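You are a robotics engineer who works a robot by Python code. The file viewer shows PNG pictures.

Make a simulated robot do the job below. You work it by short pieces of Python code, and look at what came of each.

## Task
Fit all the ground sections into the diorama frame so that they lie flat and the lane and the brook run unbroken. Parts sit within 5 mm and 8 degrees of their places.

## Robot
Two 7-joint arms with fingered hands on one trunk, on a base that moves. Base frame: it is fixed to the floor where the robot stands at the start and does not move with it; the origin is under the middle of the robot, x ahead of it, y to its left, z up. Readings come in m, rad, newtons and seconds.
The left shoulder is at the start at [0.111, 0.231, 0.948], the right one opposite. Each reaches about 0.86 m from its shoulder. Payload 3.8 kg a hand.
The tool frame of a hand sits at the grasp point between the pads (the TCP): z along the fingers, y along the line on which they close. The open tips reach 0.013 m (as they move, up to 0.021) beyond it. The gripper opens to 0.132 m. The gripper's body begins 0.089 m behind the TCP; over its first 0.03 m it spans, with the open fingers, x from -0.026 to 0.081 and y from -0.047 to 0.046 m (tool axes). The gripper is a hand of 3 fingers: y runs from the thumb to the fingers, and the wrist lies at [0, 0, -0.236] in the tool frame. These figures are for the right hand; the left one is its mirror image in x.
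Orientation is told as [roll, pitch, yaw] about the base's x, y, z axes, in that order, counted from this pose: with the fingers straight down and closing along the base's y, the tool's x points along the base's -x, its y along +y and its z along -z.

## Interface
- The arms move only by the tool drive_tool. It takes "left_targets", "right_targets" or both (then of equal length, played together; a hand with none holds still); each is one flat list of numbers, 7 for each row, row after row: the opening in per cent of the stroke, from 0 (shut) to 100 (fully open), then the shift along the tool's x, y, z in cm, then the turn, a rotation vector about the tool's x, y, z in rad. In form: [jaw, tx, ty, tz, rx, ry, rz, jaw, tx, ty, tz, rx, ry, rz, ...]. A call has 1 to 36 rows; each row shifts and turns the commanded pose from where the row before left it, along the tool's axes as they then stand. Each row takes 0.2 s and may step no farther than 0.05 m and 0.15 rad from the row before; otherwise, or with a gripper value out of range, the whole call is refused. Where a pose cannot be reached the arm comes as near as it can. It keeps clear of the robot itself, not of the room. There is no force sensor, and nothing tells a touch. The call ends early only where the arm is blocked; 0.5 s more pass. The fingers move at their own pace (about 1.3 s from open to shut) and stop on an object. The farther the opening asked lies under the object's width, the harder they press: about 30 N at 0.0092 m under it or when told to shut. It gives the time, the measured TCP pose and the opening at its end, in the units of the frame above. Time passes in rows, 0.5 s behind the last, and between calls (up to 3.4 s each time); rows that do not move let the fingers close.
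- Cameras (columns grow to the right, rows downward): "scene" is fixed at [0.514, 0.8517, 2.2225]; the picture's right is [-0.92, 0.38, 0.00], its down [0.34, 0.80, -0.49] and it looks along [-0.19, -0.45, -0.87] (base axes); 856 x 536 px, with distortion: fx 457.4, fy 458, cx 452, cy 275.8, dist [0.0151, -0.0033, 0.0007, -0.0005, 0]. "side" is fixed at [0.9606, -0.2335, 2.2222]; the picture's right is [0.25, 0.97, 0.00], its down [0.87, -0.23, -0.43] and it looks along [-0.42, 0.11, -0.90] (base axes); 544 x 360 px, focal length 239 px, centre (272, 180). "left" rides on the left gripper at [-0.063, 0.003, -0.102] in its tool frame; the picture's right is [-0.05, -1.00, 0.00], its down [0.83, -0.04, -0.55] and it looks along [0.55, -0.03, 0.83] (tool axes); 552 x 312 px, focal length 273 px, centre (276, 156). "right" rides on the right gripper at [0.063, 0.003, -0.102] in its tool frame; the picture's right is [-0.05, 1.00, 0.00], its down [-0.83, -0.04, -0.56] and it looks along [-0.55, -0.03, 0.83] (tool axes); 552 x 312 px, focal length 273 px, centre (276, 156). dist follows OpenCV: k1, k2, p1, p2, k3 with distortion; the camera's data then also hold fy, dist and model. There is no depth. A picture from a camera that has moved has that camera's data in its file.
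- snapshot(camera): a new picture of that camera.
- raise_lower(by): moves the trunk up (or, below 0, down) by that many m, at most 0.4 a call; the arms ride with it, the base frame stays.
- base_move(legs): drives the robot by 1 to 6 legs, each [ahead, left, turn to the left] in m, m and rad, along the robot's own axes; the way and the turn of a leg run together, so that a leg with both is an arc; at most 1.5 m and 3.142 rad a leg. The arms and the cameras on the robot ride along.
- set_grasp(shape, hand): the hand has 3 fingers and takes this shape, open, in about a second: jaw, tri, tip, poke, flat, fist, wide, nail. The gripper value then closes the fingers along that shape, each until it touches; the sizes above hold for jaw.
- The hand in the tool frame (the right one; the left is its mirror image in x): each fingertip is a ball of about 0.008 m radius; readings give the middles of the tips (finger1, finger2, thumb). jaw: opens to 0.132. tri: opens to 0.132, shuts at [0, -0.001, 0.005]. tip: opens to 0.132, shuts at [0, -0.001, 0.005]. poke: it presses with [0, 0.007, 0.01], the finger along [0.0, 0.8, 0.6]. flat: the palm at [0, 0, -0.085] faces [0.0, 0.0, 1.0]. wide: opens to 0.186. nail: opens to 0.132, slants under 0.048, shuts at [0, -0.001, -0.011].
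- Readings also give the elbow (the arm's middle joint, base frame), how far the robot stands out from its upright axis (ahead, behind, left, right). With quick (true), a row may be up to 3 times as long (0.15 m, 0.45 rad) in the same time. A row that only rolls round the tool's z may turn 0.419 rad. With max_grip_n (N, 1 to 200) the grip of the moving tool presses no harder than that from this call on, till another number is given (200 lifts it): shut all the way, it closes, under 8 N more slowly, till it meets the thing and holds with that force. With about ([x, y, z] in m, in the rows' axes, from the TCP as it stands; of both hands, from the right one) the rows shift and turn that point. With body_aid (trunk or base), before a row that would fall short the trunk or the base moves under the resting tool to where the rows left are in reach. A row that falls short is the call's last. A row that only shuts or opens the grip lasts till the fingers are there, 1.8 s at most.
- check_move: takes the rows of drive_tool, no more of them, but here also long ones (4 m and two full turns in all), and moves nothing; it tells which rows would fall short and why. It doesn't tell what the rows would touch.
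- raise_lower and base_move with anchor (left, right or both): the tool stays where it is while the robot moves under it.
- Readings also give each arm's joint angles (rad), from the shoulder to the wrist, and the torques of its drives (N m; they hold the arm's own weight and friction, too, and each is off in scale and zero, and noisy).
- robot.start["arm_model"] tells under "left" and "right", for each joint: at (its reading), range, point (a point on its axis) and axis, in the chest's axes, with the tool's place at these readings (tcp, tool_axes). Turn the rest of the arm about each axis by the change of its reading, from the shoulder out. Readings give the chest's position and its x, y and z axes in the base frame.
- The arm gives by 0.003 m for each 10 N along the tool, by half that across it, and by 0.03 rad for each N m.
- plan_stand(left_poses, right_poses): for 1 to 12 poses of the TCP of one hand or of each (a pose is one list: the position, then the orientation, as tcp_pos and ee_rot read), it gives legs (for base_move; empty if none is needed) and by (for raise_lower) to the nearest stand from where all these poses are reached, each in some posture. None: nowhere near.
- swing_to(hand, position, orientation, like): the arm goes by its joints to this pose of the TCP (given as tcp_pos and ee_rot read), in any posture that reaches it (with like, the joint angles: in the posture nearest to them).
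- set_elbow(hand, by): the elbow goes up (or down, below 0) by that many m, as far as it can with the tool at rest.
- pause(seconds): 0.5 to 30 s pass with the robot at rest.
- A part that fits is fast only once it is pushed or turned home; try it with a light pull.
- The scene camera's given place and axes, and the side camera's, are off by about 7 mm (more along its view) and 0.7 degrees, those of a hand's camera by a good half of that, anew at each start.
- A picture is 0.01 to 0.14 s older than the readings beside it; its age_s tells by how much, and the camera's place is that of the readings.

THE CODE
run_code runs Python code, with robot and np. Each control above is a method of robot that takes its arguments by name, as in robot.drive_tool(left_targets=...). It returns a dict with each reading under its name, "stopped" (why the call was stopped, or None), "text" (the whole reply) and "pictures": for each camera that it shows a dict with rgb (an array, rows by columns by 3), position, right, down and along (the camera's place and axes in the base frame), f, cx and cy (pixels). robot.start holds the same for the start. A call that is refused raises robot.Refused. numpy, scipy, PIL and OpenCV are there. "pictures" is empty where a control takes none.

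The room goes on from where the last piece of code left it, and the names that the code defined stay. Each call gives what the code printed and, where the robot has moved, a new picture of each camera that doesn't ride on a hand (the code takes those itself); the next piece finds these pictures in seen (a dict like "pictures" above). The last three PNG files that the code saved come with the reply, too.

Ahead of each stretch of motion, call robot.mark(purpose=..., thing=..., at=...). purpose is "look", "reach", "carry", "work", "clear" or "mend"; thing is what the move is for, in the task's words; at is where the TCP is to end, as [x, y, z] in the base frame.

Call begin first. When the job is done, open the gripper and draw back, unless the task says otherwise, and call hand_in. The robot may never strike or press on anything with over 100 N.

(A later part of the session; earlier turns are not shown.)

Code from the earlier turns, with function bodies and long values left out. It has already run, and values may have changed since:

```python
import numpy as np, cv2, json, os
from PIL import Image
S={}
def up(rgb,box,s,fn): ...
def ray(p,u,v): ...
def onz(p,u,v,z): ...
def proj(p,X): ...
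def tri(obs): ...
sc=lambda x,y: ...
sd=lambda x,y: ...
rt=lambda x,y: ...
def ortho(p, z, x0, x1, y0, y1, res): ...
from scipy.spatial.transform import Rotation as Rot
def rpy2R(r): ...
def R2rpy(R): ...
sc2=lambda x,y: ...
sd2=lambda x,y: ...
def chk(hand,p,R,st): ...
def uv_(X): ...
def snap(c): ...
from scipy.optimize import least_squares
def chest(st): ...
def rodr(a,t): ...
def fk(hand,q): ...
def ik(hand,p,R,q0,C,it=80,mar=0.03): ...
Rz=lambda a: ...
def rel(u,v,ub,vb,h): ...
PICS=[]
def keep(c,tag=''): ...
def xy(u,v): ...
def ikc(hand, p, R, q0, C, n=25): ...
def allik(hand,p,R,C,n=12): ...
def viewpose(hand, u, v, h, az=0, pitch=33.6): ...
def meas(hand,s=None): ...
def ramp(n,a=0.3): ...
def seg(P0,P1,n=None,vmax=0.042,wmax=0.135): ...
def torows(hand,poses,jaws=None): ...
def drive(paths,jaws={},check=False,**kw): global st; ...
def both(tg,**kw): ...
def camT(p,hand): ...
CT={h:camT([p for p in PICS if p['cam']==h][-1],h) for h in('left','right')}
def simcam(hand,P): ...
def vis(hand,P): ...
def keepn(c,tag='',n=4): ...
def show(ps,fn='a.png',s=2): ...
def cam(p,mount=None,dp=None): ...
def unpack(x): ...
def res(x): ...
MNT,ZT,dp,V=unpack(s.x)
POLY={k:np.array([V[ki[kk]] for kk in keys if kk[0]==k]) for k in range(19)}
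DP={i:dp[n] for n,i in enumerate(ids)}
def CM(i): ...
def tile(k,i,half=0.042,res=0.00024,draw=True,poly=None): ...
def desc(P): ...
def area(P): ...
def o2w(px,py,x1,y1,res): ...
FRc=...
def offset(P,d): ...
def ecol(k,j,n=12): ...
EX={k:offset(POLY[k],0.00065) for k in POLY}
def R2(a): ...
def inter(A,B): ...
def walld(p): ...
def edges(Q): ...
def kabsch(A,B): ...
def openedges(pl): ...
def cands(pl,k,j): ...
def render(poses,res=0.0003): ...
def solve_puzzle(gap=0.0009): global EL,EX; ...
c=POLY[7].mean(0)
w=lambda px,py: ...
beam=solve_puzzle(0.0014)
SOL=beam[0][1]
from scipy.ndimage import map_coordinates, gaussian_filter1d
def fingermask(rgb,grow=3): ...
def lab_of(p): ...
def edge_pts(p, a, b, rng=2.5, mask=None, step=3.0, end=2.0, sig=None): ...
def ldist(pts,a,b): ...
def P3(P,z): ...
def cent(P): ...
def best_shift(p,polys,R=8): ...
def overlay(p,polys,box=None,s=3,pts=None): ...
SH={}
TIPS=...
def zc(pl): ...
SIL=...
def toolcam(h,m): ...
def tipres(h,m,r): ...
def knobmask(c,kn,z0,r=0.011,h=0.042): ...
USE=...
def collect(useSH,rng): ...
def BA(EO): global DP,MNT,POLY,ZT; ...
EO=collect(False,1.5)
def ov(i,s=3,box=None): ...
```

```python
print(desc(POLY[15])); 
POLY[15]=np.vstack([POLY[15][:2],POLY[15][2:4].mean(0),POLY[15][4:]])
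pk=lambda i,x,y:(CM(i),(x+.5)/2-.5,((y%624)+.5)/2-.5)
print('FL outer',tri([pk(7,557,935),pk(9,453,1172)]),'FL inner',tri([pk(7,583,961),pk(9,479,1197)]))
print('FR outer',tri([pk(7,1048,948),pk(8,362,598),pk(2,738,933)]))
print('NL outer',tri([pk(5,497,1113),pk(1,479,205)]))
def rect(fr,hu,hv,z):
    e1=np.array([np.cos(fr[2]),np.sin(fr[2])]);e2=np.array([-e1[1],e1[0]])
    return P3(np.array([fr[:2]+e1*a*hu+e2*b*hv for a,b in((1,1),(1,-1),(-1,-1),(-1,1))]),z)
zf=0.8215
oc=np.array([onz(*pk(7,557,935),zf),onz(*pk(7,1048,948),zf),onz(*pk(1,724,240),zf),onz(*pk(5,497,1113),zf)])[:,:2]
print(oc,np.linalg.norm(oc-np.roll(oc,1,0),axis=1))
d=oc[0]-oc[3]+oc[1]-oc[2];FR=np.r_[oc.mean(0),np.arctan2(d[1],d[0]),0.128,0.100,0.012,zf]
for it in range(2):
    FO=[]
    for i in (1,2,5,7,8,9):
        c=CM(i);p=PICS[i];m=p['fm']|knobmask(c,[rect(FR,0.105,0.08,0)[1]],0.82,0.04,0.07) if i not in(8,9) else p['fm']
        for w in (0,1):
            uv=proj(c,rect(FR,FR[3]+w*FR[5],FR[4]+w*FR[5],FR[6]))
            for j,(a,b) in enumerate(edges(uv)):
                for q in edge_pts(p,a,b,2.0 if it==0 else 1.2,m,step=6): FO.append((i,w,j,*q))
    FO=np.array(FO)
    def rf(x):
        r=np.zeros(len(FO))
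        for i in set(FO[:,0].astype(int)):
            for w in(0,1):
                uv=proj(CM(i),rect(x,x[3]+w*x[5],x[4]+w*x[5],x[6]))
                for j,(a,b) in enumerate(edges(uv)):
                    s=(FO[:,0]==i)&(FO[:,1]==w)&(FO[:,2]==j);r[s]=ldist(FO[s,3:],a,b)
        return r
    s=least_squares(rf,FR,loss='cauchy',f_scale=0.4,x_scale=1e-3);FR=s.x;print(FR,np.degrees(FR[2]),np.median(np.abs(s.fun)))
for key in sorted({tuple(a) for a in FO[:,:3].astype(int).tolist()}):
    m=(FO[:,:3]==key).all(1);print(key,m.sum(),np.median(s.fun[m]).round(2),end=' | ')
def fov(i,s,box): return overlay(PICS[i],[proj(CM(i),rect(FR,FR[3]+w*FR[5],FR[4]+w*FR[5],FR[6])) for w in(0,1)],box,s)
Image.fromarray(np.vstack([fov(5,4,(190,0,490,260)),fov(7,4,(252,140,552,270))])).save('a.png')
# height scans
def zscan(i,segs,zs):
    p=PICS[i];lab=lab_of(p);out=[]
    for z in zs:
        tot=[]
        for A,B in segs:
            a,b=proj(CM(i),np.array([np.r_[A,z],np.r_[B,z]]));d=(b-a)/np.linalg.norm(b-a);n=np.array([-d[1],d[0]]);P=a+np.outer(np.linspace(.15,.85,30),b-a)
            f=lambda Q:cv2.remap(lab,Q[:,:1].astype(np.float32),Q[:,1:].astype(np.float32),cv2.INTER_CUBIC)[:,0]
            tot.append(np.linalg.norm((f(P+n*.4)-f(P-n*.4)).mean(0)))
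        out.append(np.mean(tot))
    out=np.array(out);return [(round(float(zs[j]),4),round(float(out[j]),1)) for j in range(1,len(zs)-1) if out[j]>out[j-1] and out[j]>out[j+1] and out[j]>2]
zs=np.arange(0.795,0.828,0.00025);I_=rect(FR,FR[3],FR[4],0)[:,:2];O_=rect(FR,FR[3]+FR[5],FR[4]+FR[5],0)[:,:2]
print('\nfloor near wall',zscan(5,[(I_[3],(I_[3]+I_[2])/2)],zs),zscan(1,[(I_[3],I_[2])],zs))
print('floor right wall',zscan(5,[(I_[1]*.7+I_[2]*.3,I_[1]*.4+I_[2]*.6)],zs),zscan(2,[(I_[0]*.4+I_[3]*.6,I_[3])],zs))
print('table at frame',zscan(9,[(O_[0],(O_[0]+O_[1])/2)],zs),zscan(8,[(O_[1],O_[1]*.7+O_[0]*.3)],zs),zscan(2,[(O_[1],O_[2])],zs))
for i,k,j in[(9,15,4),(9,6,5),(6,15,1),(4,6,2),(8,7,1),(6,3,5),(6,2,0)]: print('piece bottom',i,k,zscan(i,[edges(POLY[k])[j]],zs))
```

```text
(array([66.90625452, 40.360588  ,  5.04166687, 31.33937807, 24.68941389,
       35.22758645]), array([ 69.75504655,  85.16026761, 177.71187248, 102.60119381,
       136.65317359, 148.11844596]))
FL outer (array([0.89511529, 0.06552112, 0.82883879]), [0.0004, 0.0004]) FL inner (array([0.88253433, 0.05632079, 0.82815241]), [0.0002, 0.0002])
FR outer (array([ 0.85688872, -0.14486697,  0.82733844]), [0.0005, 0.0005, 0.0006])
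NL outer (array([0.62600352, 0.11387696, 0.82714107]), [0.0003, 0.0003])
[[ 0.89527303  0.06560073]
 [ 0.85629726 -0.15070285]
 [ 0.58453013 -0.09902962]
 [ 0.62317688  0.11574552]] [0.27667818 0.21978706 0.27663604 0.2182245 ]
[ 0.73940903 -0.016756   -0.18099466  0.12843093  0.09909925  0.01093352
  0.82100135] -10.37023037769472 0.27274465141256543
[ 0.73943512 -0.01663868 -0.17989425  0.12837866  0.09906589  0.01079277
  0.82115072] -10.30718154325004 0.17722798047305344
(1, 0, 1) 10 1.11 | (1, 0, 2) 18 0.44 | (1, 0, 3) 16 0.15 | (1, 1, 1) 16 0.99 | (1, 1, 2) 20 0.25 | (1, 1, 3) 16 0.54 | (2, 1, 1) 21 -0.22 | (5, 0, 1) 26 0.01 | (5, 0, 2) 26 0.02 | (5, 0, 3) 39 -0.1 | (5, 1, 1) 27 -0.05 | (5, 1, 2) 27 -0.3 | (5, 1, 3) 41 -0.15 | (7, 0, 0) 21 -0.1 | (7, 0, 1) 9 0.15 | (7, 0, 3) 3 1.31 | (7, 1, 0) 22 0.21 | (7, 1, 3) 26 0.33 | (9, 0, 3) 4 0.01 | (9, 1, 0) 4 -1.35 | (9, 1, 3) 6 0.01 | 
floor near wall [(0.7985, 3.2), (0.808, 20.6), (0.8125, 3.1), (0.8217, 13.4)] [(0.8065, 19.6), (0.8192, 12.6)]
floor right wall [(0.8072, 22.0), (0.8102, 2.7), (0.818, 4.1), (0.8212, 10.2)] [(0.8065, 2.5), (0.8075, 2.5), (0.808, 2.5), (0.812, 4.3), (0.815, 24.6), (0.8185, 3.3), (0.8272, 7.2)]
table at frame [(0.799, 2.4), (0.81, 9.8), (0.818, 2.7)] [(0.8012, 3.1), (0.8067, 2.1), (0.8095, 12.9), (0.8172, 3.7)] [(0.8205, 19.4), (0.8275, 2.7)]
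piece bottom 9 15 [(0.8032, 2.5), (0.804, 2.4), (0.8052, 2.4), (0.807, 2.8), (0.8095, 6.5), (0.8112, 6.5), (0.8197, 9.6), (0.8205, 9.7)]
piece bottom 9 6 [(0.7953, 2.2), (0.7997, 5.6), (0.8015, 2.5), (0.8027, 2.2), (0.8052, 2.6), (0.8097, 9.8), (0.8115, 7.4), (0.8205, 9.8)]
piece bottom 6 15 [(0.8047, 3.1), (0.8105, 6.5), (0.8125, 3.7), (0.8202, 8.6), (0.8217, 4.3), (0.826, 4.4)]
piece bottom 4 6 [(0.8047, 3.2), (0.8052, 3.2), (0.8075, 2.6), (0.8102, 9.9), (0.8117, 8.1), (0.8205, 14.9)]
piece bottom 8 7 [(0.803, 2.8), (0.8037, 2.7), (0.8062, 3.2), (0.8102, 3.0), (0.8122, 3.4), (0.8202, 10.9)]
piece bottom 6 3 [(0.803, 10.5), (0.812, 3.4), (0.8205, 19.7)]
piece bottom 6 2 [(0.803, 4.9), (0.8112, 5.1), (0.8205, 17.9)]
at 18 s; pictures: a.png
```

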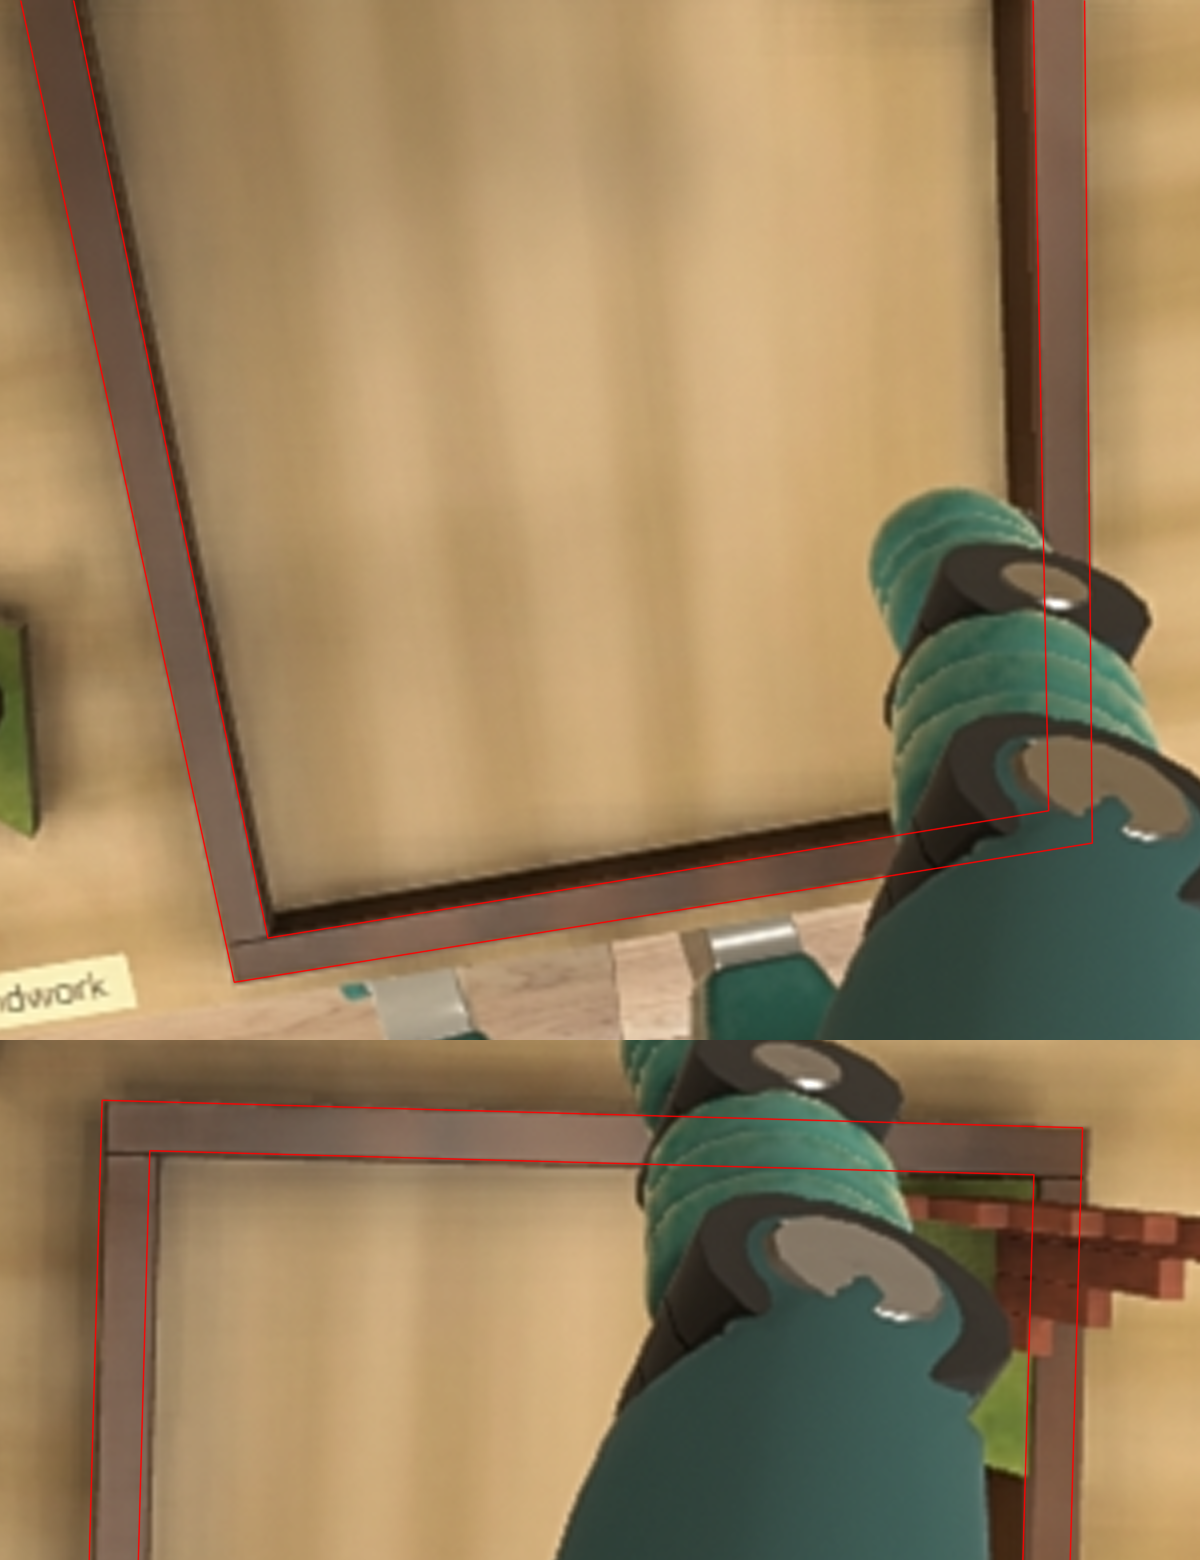

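```python
zf=0.828
oc=np.array([onz(*pk(7,557,935),zf),onz(*pk(7,1048,948),zf),onz(*pk(1,724,240),zf),onz(*pk(5,497,1113),zf)])[:,:2]
print(oc,np.linalg.norm(oc-np.roll(oc,1,0),axis=1))
d=oc[0]-oc[3]+oc[1]-oc[2];FR=np.r_[oc.mean(0),np.arctan2(d[1],d[0]),0.126,0.0965,0.011,zf]
for it in range(3):
    FO=[]
    for i in (1,2,5,7,8,9):
        c=CM(i);p=PICS[i];m=p['fm']|knobmask(c,[rect(FR,0.105,0.08,0)[1]],0.82,0.04,0.07) if i not in(8,9) else p['fm']
        for w in (0,1):
            uv=proj(c,rect(FR,FR[3]+w*FR[5],FR[4]+w*FR[5],FR[6]))
            for j,(a,b) in enumerate(edges(uv)):
                for q in edge_pts(p,a,b,2.0 if it==0 else 1.2,m,step=6): FO.append((i,w,j,*q))
    FO=np.array(FO)
    s=least_squares(rf,FR,loss='cauchy',f_scale=0.4,x_scale=1e-3);FR=s.x;print(FR,np.degrees(FR[2]),np.median(np.abs(s.fun)))
for key in sorted({tuple(a) for a in FO[:,:3].astype(int).tolist()}):
    m=(FO[:,:3]==key).all(1);print(key,m.sum(),np.median(s.fun[m]).round(2),end=' | ')
Image.fromarray(np.vstack([fov(5,4,(190,0,490,260)),fov(7,4,(252,140,552,270))])).save('a.png')
zs=np.arange(0.8,0.832,0.00025);I_=rect(FR,FR[3],FR[4],0)[:,:2];O_=rect(FR,FR[3]+FR[5],FR[4]+FR[5],0)[:,:2]
print('\nfloor near wall',zscan(5,[(I_[3],(I_[3]+I_[2])/2)],zs),zscan(1,[(I_[3],I_[2])],zs))
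print('floor right wall',zscan(5,[(I_[1]*.7+I_[2]*.3,I_[1]*.4+I_[2]*.6)],zs),zscan(2,[(I_[0]*.4+I_[3]*.6,I_[3])],zs))
print('table at frame',zscan(9,[(O_[0],(O_[0]+O_[1])/2)],zs),zscan(8,[(O_[1],O_[1]*.7+O_[0]*.3)],zs),zscan(2,[(O_[1],O_[2])],zs))
def kn_ov(i,ks,s,box):
    pl=[];a=np.linspace(0,2*np.pi,24)
    for k in ks:
        q=cent(POLY[k])
        for z,col in((0,(255,0,0)),(0.015,(255,255,0)),(0.03,(0,255,255))):
            pl.append((proj(CM(i),np.c_[q[0]+0.008*np.cos(a),q[1]+0.008*np.sin(a),np.full(24,ZT+z)]),col))
    return overlay(PICS[i],pl,box,s)
Image.fromarray(np.vstack([kn_ov(9,USE[9],3,(90,20,552,290)),kn_ov(6,USE[6],3,(0,30,462,300))])).save('b.png')
Image.fromarray(np.vstack([kn_ov(0,[],7,(150,225,380,312)),overlay(S['right'],[],(150,225,380,312),7),kn_ov(0,range(19),7,(150,225,380,312))])).save('c.png')
```

```text
[[ 0.89530566  0.06580186]
 [ 0.85738918 -0.14462303]
 [ 0.58777382 -0.09688899]
 [ 0.62670873  0.11380114]] [0.27285205 0.21381369 0.27380829 0.21425746]
[ 0.74165327 -0.01524129 -0.1777257   0.12626628  0.09609195  0.0107293
  0.82857043] -10.18293237481531 0.14759447112269064
[ 0.74163353 -0.01521919 -0.17816797  0.12631803  0.09617384  0.01066845
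  0.82849709] -10.208272727119647 0.11669734389240678
[ 0.741622   -0.01521089 -0.17823297  0.12633217  0.09620102  0.01065106
  0.82846856] -10.211996864811152 0.10952808457992726
(1, 0, 1) 19 0.02 | (1, 0, 2) 18 -0.05 | (1, 0, 3) 15 -0.31 | (1, 1, 1) 20 0.01 | (1, 1, 2) 19 -0.27 | (1, 1, 3) 16 0.1 | (2, 0, 1) 20 0.05 | (2, 0, 3) 14 -0.05 | (2, 1, 1) 20 -0.11 | (2, 1, 3) 12 -0.07 | (5, 0, 1) 26 -0.06 | (5, 0, 2) 26 0.11 | (5, 0, 3) 39 -0.07 | (5, 1, 1) 27 0.12 | (5, 1, 2) 27 -0.01 | (5, 1, 3) 41 0.05 | (7, 0, 0) 21 0.84 | (7, 0, 1) 9 -0.3 | (7, 0, 3) 23 -0.22 | (7, 1, 0) 22 -0.15 | (7, 1, 1) 8 -0.06 | (7, 1, 3) 25 0.35 | (8, 1, 0) 12 -0.16 | (8, 1, 1) 2 0.3 | (9, 0, 0) 23 0.39 | (9, 0, 3) 4 -0.1 | (9, 1, 0) 25 -0.23 | (9, 1, 3) 6 0.04 | 
floor near wall [(0.8062, 3.1), (0.8155, 20.7), (0.8197, 3.1), (0.8287, 13.4)] [(0.802, 2.2), (0.8027, 2.2), (0.8162, 19.7), (0.829, 12.6)]
floor right wall [(0.815, 22.1), (0.818, 2.7), (0.8255, 4.1), (0.8285, 10.2)] [(0.8077, 2.6), (0.8092, 2.4), (0.8162, 24.9), (0.8197, 3.6), (0.8287, 7.0)]
table at frame [(0.809, 9.8), (0.817, 2.8), (0.828, 17.5), (0.8312, 2.1)] [(0.8005, 3.0), (0.8062, 2.1), (0.809, 12.7), (0.817, 3.8), (0.8282, 17.3), (0.8307, 2.2)] [(0.8095, 19.8), (0.8167, 2.8), (0.8282, 10.6)]
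at 18 s; pictures: a.png, b.png, c.png
```

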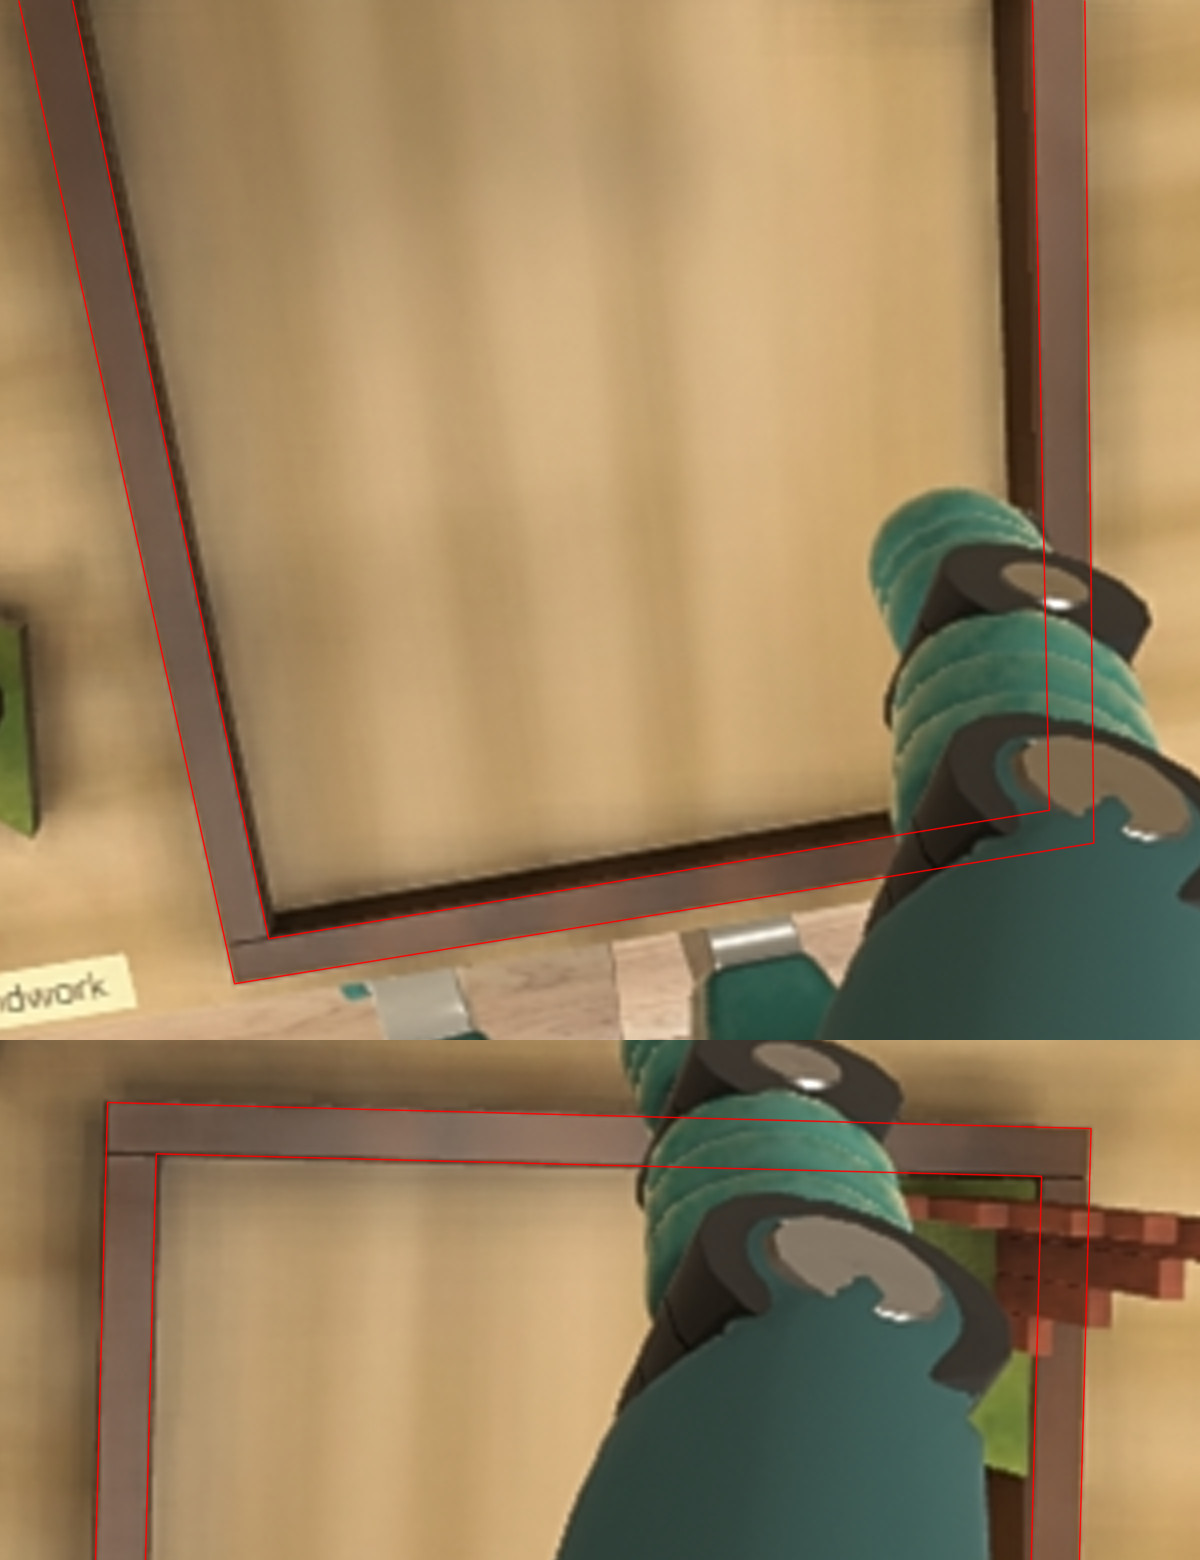

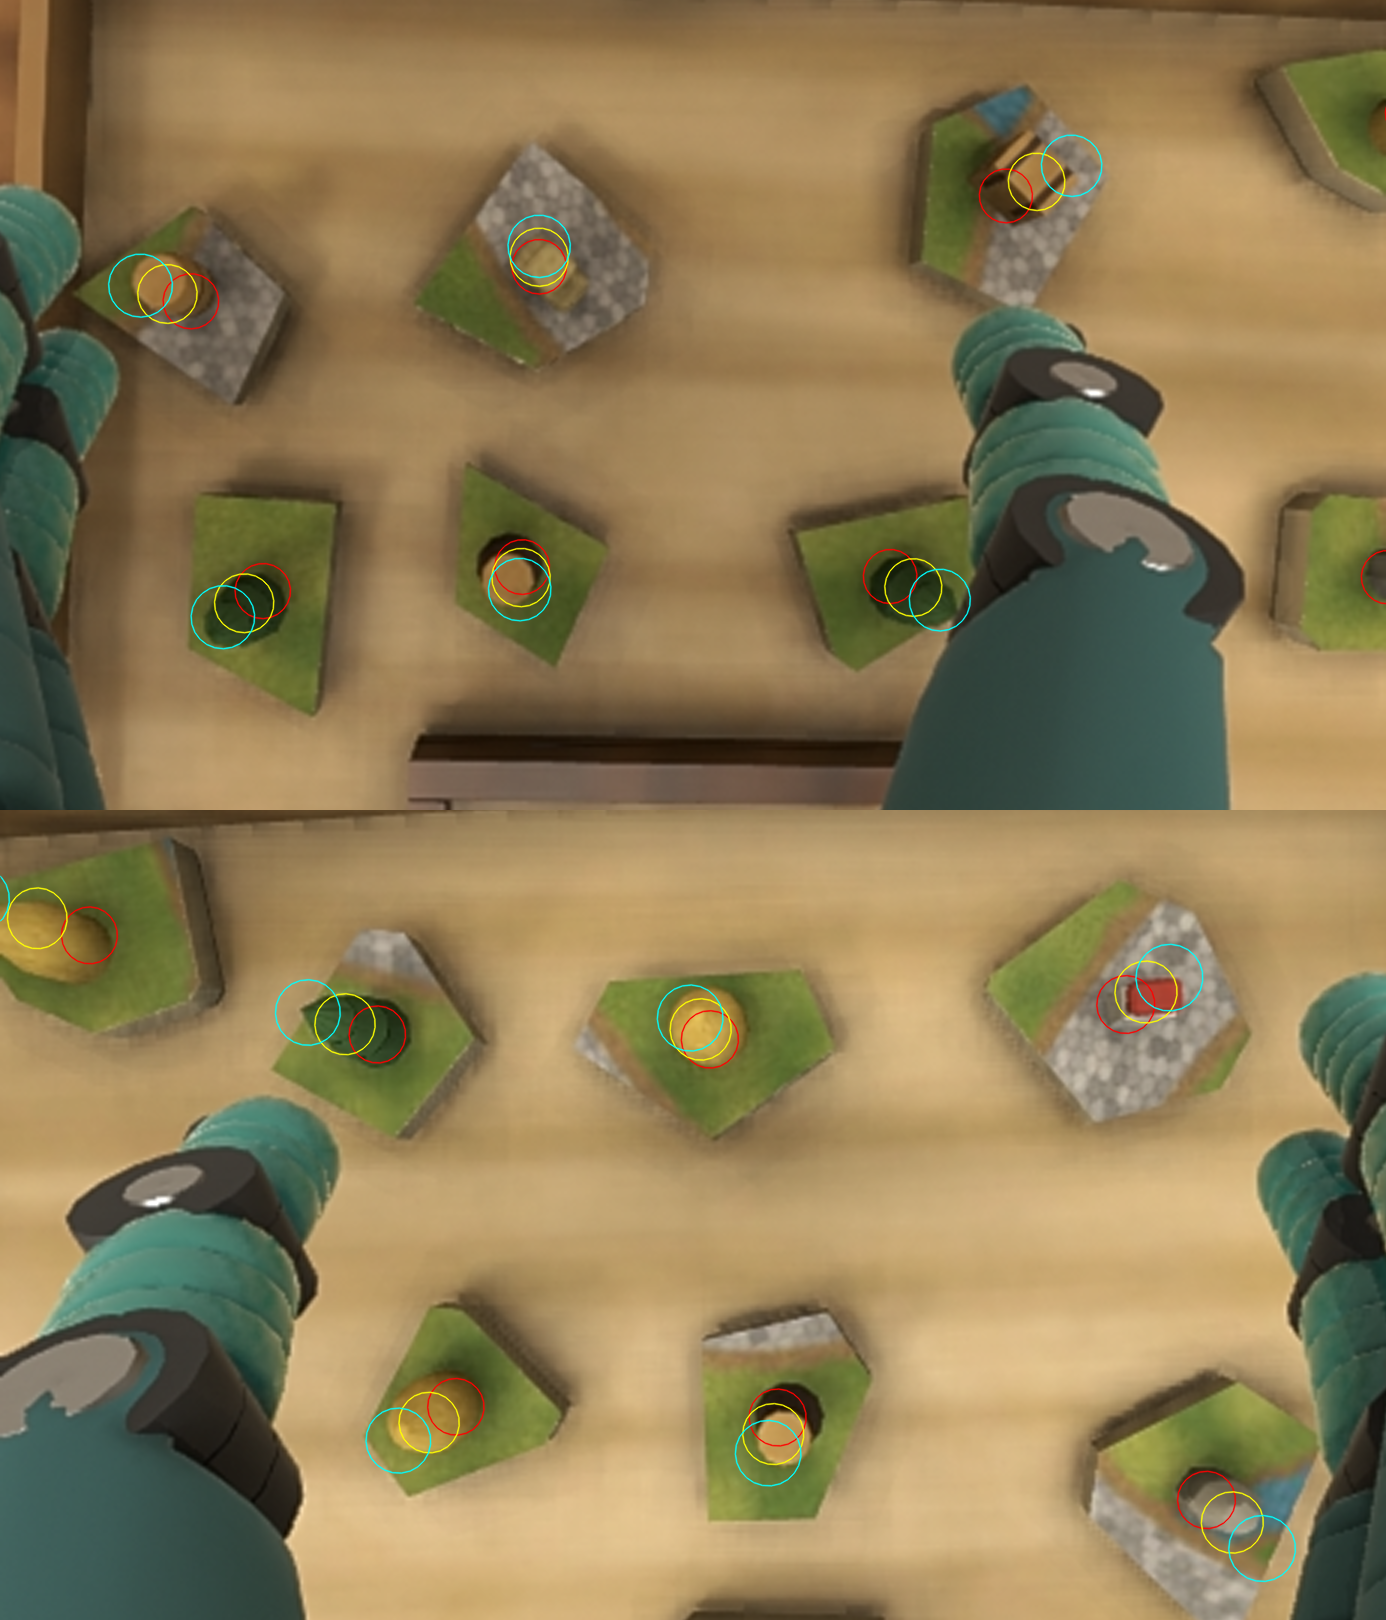

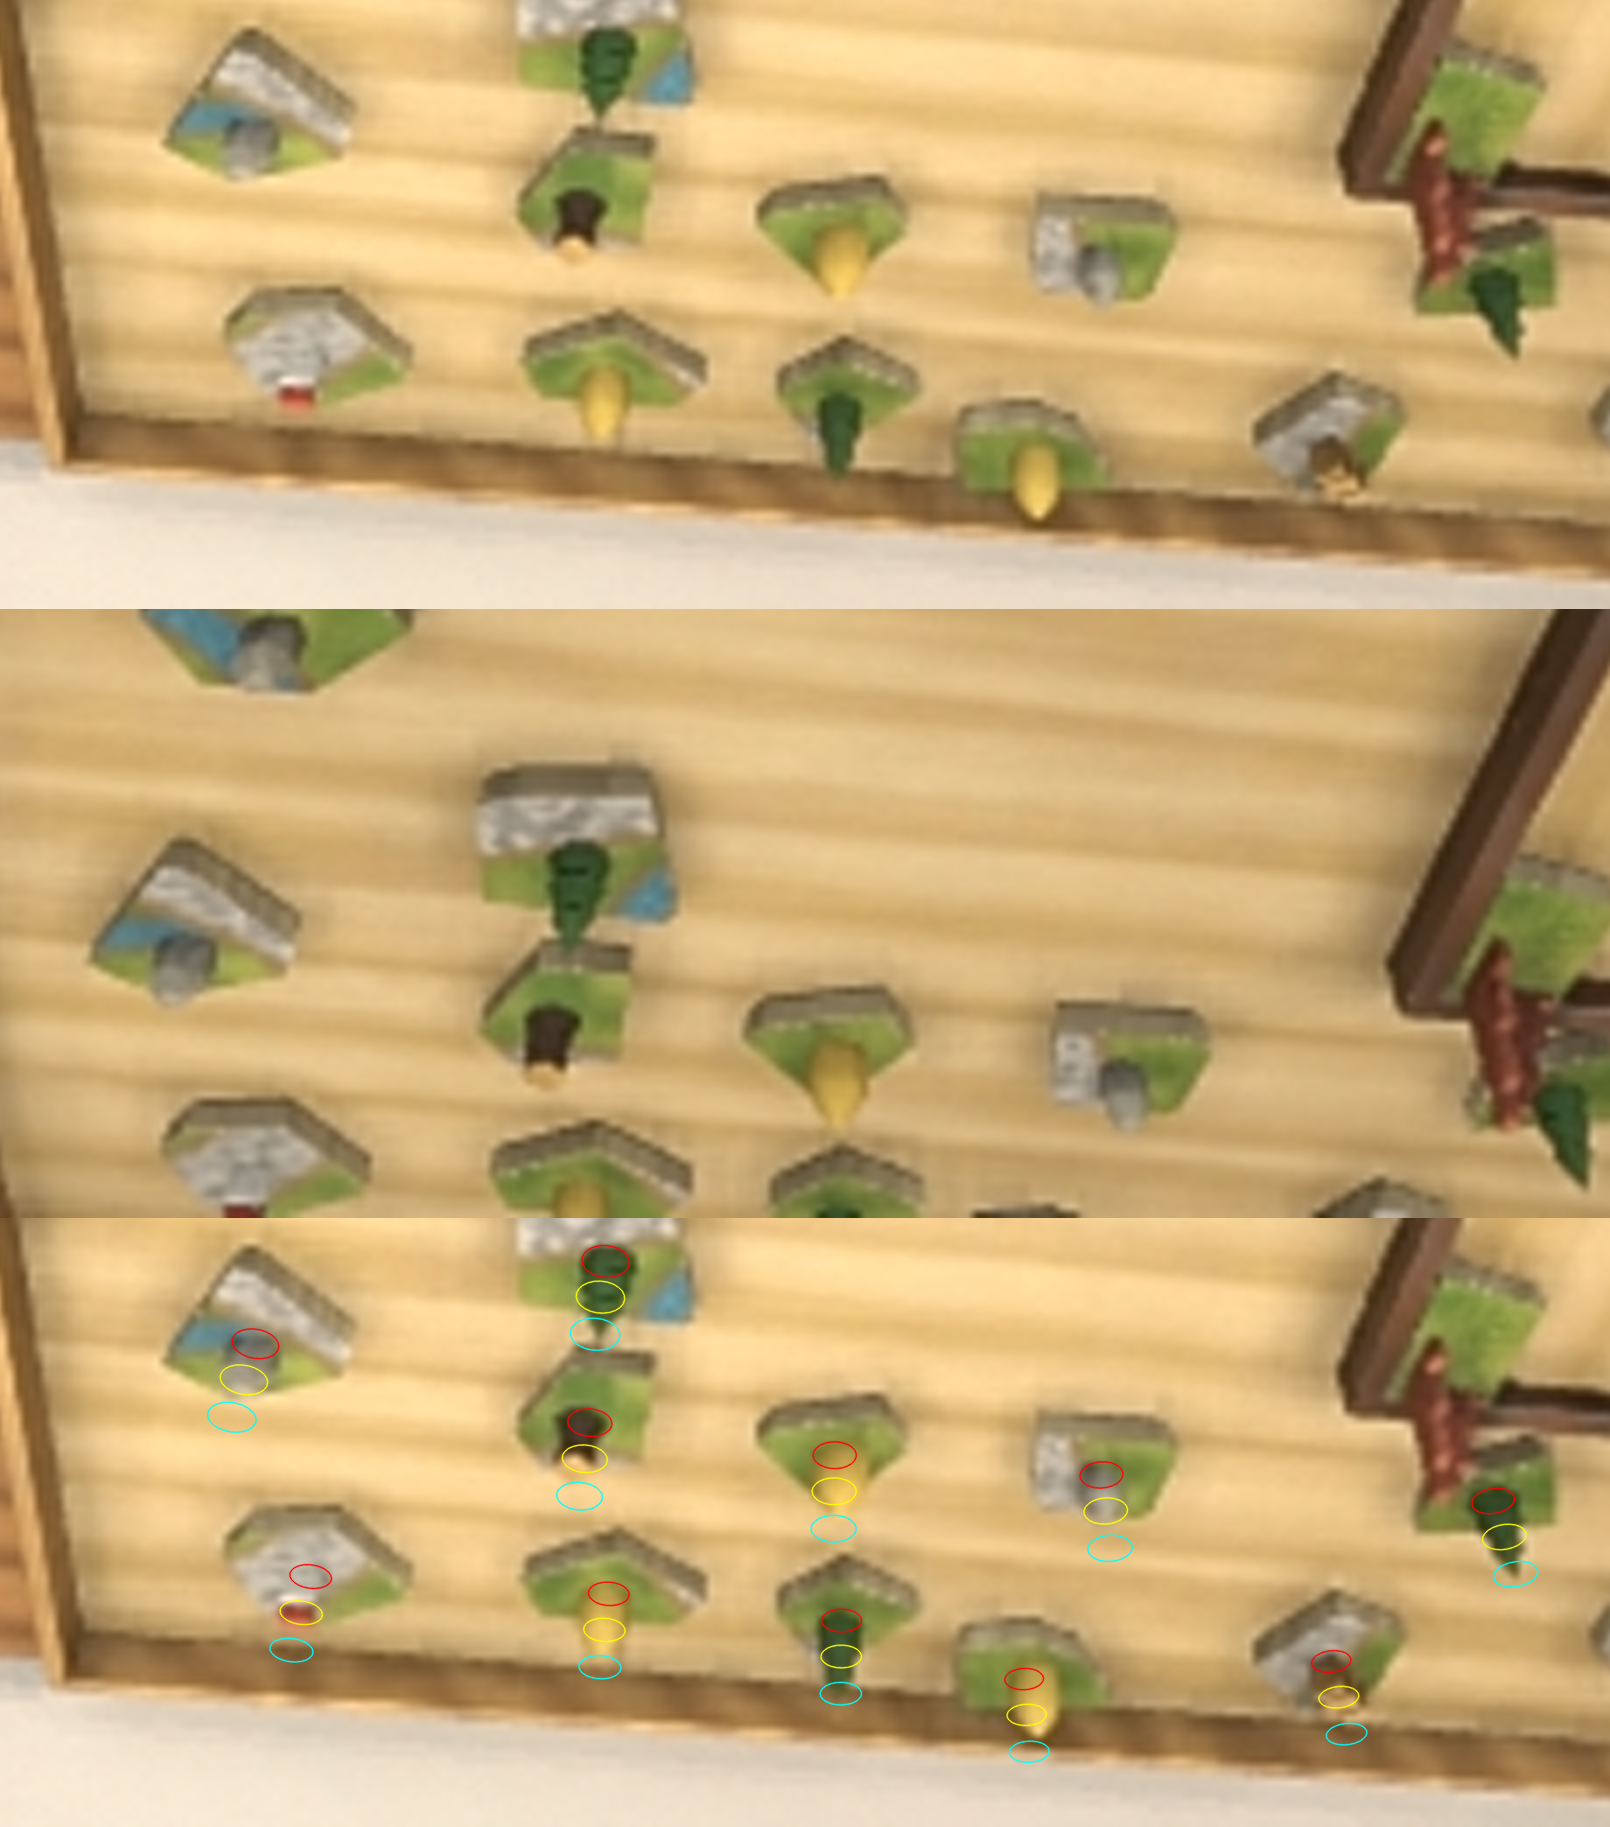

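```python
ZTAB=0.8093; ZFL=0.8155; ZP=ZT+(ZFL-ZTAB)
eu=np.array([np.cos(FR[2]),np.sin(FR[2])]);ev=np.array([-eu[1],eu[0]]);fc=FR[:2].copy();HU,HV=FR[3],FR[4]
FRP=rect(FR,HU,HV,0)[:,:2]
# fixed section from pictures 2,7,0
F=np.array([FRP[1]-eu*0.001+ev*0.038,FRP[1]-eu*0.001+ev*0.001,FRP[1]-eu*0.066+ev*0.001,FRP[1]-eu*0.054+ev*0.040])
Image.fromarray(np.hstack([overlay(PICS[i],[proj(CM(i),P3(F,ZP))],tuple(int(v) for v in np.r_[np.minimum(proj(CM(i),P3(F,ZP)).mean(0),[512,272])-40,np.minimum(proj(CM(i),P3(F,ZP)).mean(0),[512,272])-40]//1+[0,0,80,80]),7) for i in (0,2,7)])).save('b.png')
POLY[19]=F
old={k:kabsch(EX[k],Q) for k,Q in SOL.items() if k in(4,12,10,9,18,16,5,0,2,6,8,14,7,13)}
def place(k,j,m,i,pose):
    a,b=edges(POLY[m]@R2(pose[m][0]).T+pose[m][1])[i];c,d=edges(POLY[k])[j];pose[k]=kabsch(np.array([d,c]),np.array([a,b]))
TP=dict(old);TP[19]=(0.,np.zeros(2))
for k in old:
    Q=POLY[k]@R2(TP[k][0]).T+TP[k][1];c=Q.mean(0);TP[k]=(TP[k][0],TP[k][1]+fc+(c-np.mean(list(FRc.values()),0))*0.975-c)
place(15,1,0,0,TP);place(3,3,14,1,TP);place(1,0,14,4,TP);place(17,3,13,0,TP)
def Qof(k,pose=None):
    th,t=(pose or TP)[k];return POLY[k]@R2(th).T+t
place(11,1,17,0,TP)
Image.fromarray(render(TP)).save('a.png')
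for k in (15,3,1,17,11,13):print(k,np.round(desc(POLY[k]),1))
```

```text
15 [[ 66.9  42.9  32.   24.7  35.2]
 [ 69.8  85.  104.9 132.2 148.1]]
3 [[ 28.3  58.6   7.1  49.1  18.2  43.3]
 [119.8 100.  135.5 113.3 126.4 124.9]]
1 [[ 30.5  30.5  58.5  45.1  41.1]
 [130.5 122.   99.9  89.7  97.9]]
17 [[ 53.7  23.8  41.4  47.   19. ]
 [122.  110.3 102.6 109.5  95.7]]
11 [[ 35.5  53.6  61.8  33.2]
 [111.6 100.9  58.5  89.1]]
13 [[ 49.2  14.3  37.5  40.5  60.2]
 [ 79.3 131.3 125.2 120.6  83.6]]
at 18 s; pictures: b.png, a.png
```

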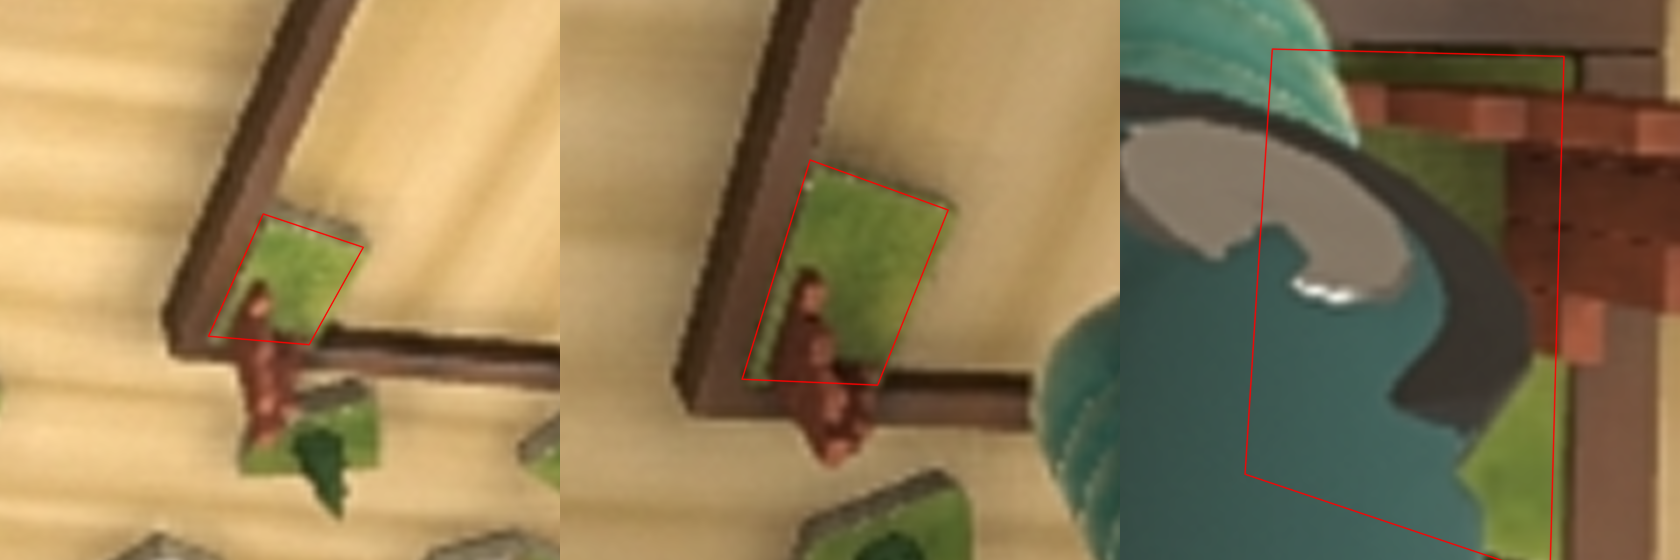

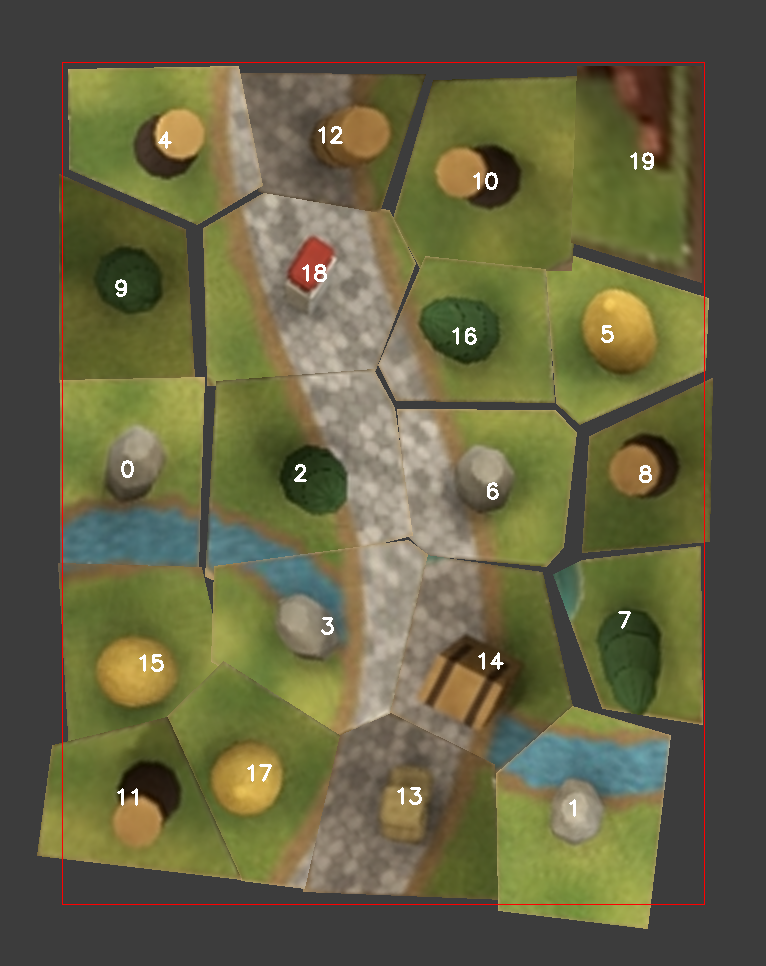

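```python
def pairs(pose,tol):
    Q={k:Qof(k,pose) for k in pose};pr=[];wl=[]
    for k in Q:
        for j,(a,b) in enumerate(edges(Q[k])):
            L=np.linalg.norm(b-a);d=(b-a)/L;n=np.array([-d[1],d[0]])
            for w,nw in enumerate([eu,-eu,ev,-ev]):
                if n@nw>0.97 and walld((a+b)/2)[w]<0.013: wl.append((k,j,w))
            for m in Q:
                if m<=k:continue
                for i,(c,e) in enumerate(edges(Q[m])):
                    L2=np.linalg.norm(e-c)
                    if d@(e-c)/L2<-0.95 and np.linalg.norm((a+b-c-e)/2)<tol and abs(L-L2)<0.007: pr.append((k,j,m,i))
    return pr,wl
def fitall(tol):
    global TP
    pr,wl=pairs(TP,tol);c0={k:POLY[k].mean(0) for k in POLY}
    def un(x): 
        P={k:(x[3*k],x[3*k+1:3*k+3]-R2(x[3*k])@c0[k]) for k in range(19)};P[19]=TP[19];return P
    def res(x):
        P=un(x);Q={k:Qof(k,P) for k in P};r=[]
        for k,j,m,i in pr:
            a,b=edges(Q[k])[j];c,e=edges(Q[m])[i];L=np.linalg.norm(b-a);w=min(1,L/0.03)*(0.5 if m==19 else 1)
            r+=list(w*(ldist(np.array([c,e]),a,b)-x[-2])*1000)
        for k,j,w in wl:
            if k<19:r+=[(walld(v)[w]-x[-1])*1000 for v in edges(Q[k])[j]]
        return np.array(r)
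    x0=np.r_[np.ravel([np.r_[TP[k][0],R2(TP[k][0])@c0[k]+TP[k][1]] for k in range(19)]),0.0015,0.001]
    s=least_squares(res,x0,loss='soft_l1',f_scale=0.3,x_scale=1e-3);TP=un(s.x);print(len(pr),len(wl),'gap',s.x[-2:]*1000,'rms',np.sqrt((s.fun**2).mean()));return pr,wl
fitall(0.009);pr,wl=fitall(0.005)
for k,j,m,i in pr: print((k,j,m,i),np.round(ldist(np.array(edges(Qof(m))[i]),*edges(Qof(k))[j])*1000,1),end='; ')
print()
for k,j,w in wl: print((k,j,w),np.round([walld(v)[w]*1000 for v in edges(Qof(k))[j]],1),end='; ')
Image.fromarray(render(TP,0.00022)).save('a.png')
```

```text
36 17 gap [1.04161064 0.87813354] rms 0.4878992995915769
38 18 gap [0.65688411 1.61582839] rms 0.5010306489355981
(0, 0, 15, 1) [0.  2.2]; (0, 2, 9, 0) [1.  0.4]; (0, 3, 2, 0) [0.6 0.6]; (1, 0, 14, 4) [0.6 0.7]; (1, 1, 7, 1) [0.7 0.7]; (1, 4, 13, 3) [0.8 1.2]; (2, 1, 18, 4) [0.3 0.7]; (2, 2, 16, 0) [0.7 0.4]; (2, 3, 6, 2) [0.6 0.6]; (2, 4, 3, 1) [0.6 0.4]; (3, 0, 15, 2) [3.1 0.2]; (3, 2, 6, 1) [-0.   1.6]; (3, 3, 14, 1) [0.6 0.7]; (3, 4, 13, 1) [0.6 0.3]; (3, 5, 17, 2) [0.6 0.6]; (4, 0, 12, 1) [0.7 0.6]; (4, 1, 18, 0) [0.8 0.3]; (4, 2, 9, 2) [0.6 0.7]; (5, 0, 6, 4) [0.4 1.1]; (5, 1, 16, 3) [0.6 0.6]; (5, 3, 19, 2) [0.5 2.3]; (5, 5, 8, 3) [0.8 0.7]; (6, 0, 14, 2) [0.6 0.7]; (6, 3, 16, 4) [0.6 0.6]; (6, 5, 8, 2) [0.7 0.5]; (7, 2, 14, 3) [0.6 0.7]; (7, 4, 8, 1) [0.7 0.7]; (9, 3, 18, 5) [0.5 0.7]; (10, 0, 19, 3) [ 1.8 -0.7]; (10, 2, 18, 2) [0.8 0.7]; (10, 3, 12, 3) [0.5 0.8]; (11, 0, 15, 4) [0.4 0.7]; (11, 1, 17, 0) [0.8 0.7]; (12, 0, 18, 1) [0.7 0.2]; (13, 0, 17, 3) [4.4 0.8]; (13, 2, 14, 0) [0.9 0.5]; (15, 3, 17, 1) [1.  1.1]; (16, 1, 18, 3) [0.7 0.6]; 
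(0, 1, 2) [1.4 1.6]; (1, 2, 3) [1.8 1.8]; (1, 3, 1) [1.5 1.8]; (4, 3, 2) [1.5 1.7]; (4, 4, 0) [1.7 1.5]; (5, 4, 3) [1.5 1.5]; (7, 0, 3) [1.6 1.7]; (8, 0, 3) [1.6 1.6]; (9, 1, 2) [1.4 1.8]; (10, 4, 0) [1.7 1.6]; (11, 2, 1) [1.6 1.4]; (11, 3, 2) [1.6 2. ]; (12, 2, 0) [1.7 0.9]; (13, 4, 1) [2.  1.4]; (15, 0, 2) [1.8 1.7]; (17, 4, 1) [1.6 1.6]; (19, 0, 0) [1. 1.]; (19, 1, 3) [1. 1.];
at 18 s; pictures: a.png
```

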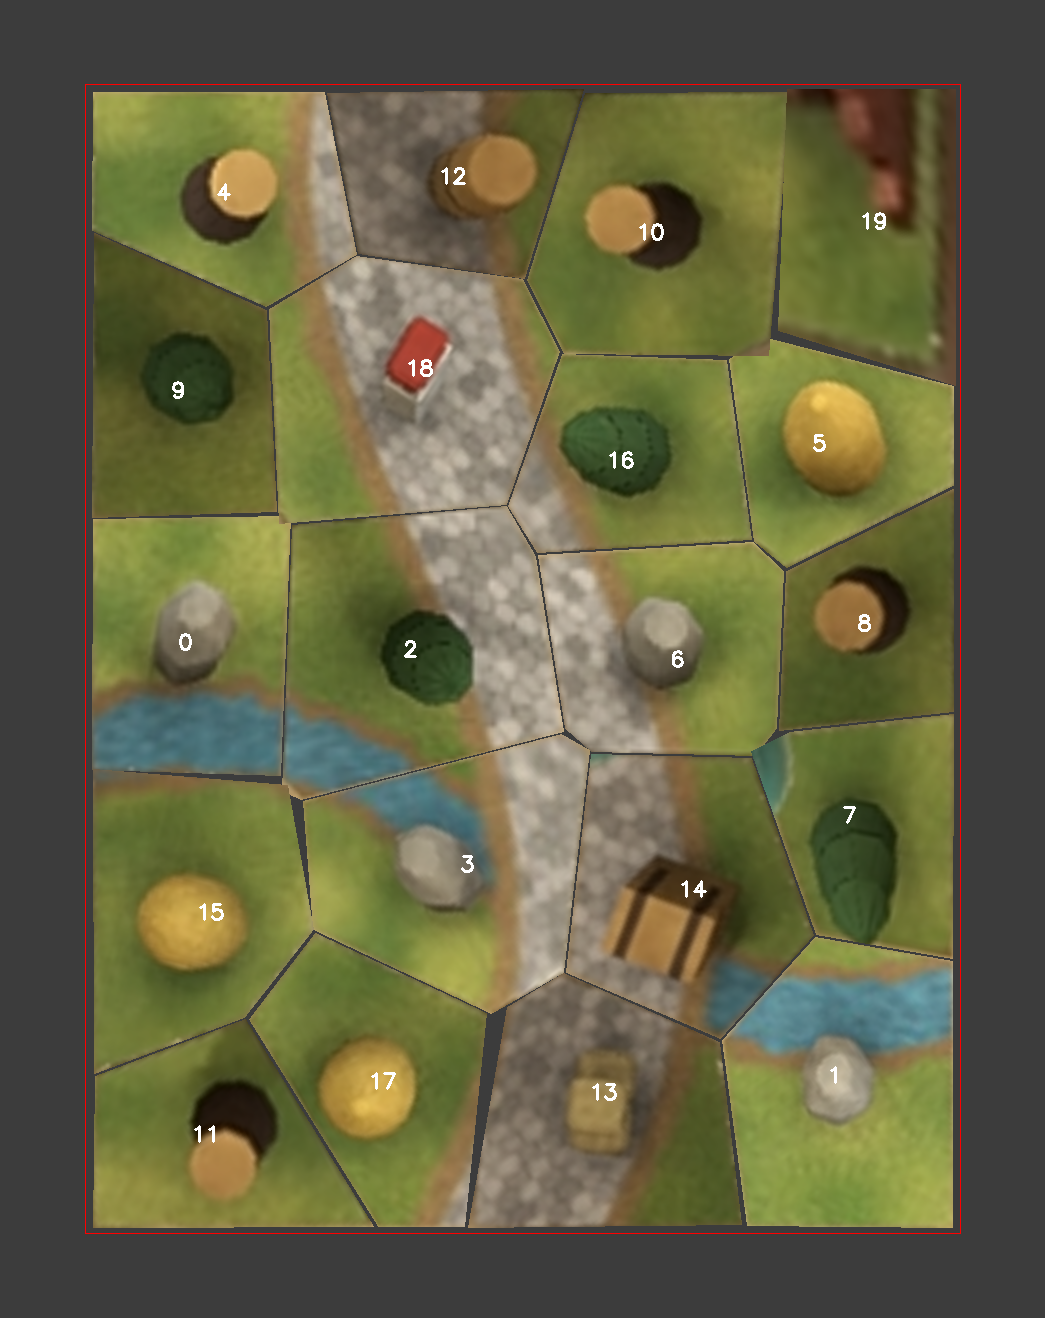

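```python
def tile2(k,i,half=0.045,res=0.00018,line=True):
    P=POLY[k];c=P.mean(0);cm=CM(i); im=ortho(cm,ZT,c[0]-half,c[0]+half-res/2,c[1]-half,c[1]+half-res/2,res).copy()
    im=np.clip((im.astype(float)/255)**0.8*275,0,255).astype(np.uint8)
    px=np.c_[(c[1]+half-P[:,1])/res,(c[0]+half-P[:,0])/res]
    for j,v in enumerate(px): cv2.circle(im,tuple(v.round().astype(int).tolist()),2,(255,0,0),-1);cv2.putText(im,str(j),(int(v[0])+4,int(v[1])-4),0,0.45,(0,0,255),1)
    cv2.putText(im,'P%d/%d'%(k,i),(3,16),0,0.6,(0,0,0),2);return im[:500,:500]
L=[(13,9),(17,6),(15,8),(15,6),(10,7),(10,5),(0,3),(0,2),(3,4)]
T=[tile2(*a) for a in L]
Image.fromarray(np.vstack([np.hstack(T[r*3:r*3+3]) for r in range(3)])).save('a.png')
```

```text
at 18 s; pictures: a.png
```

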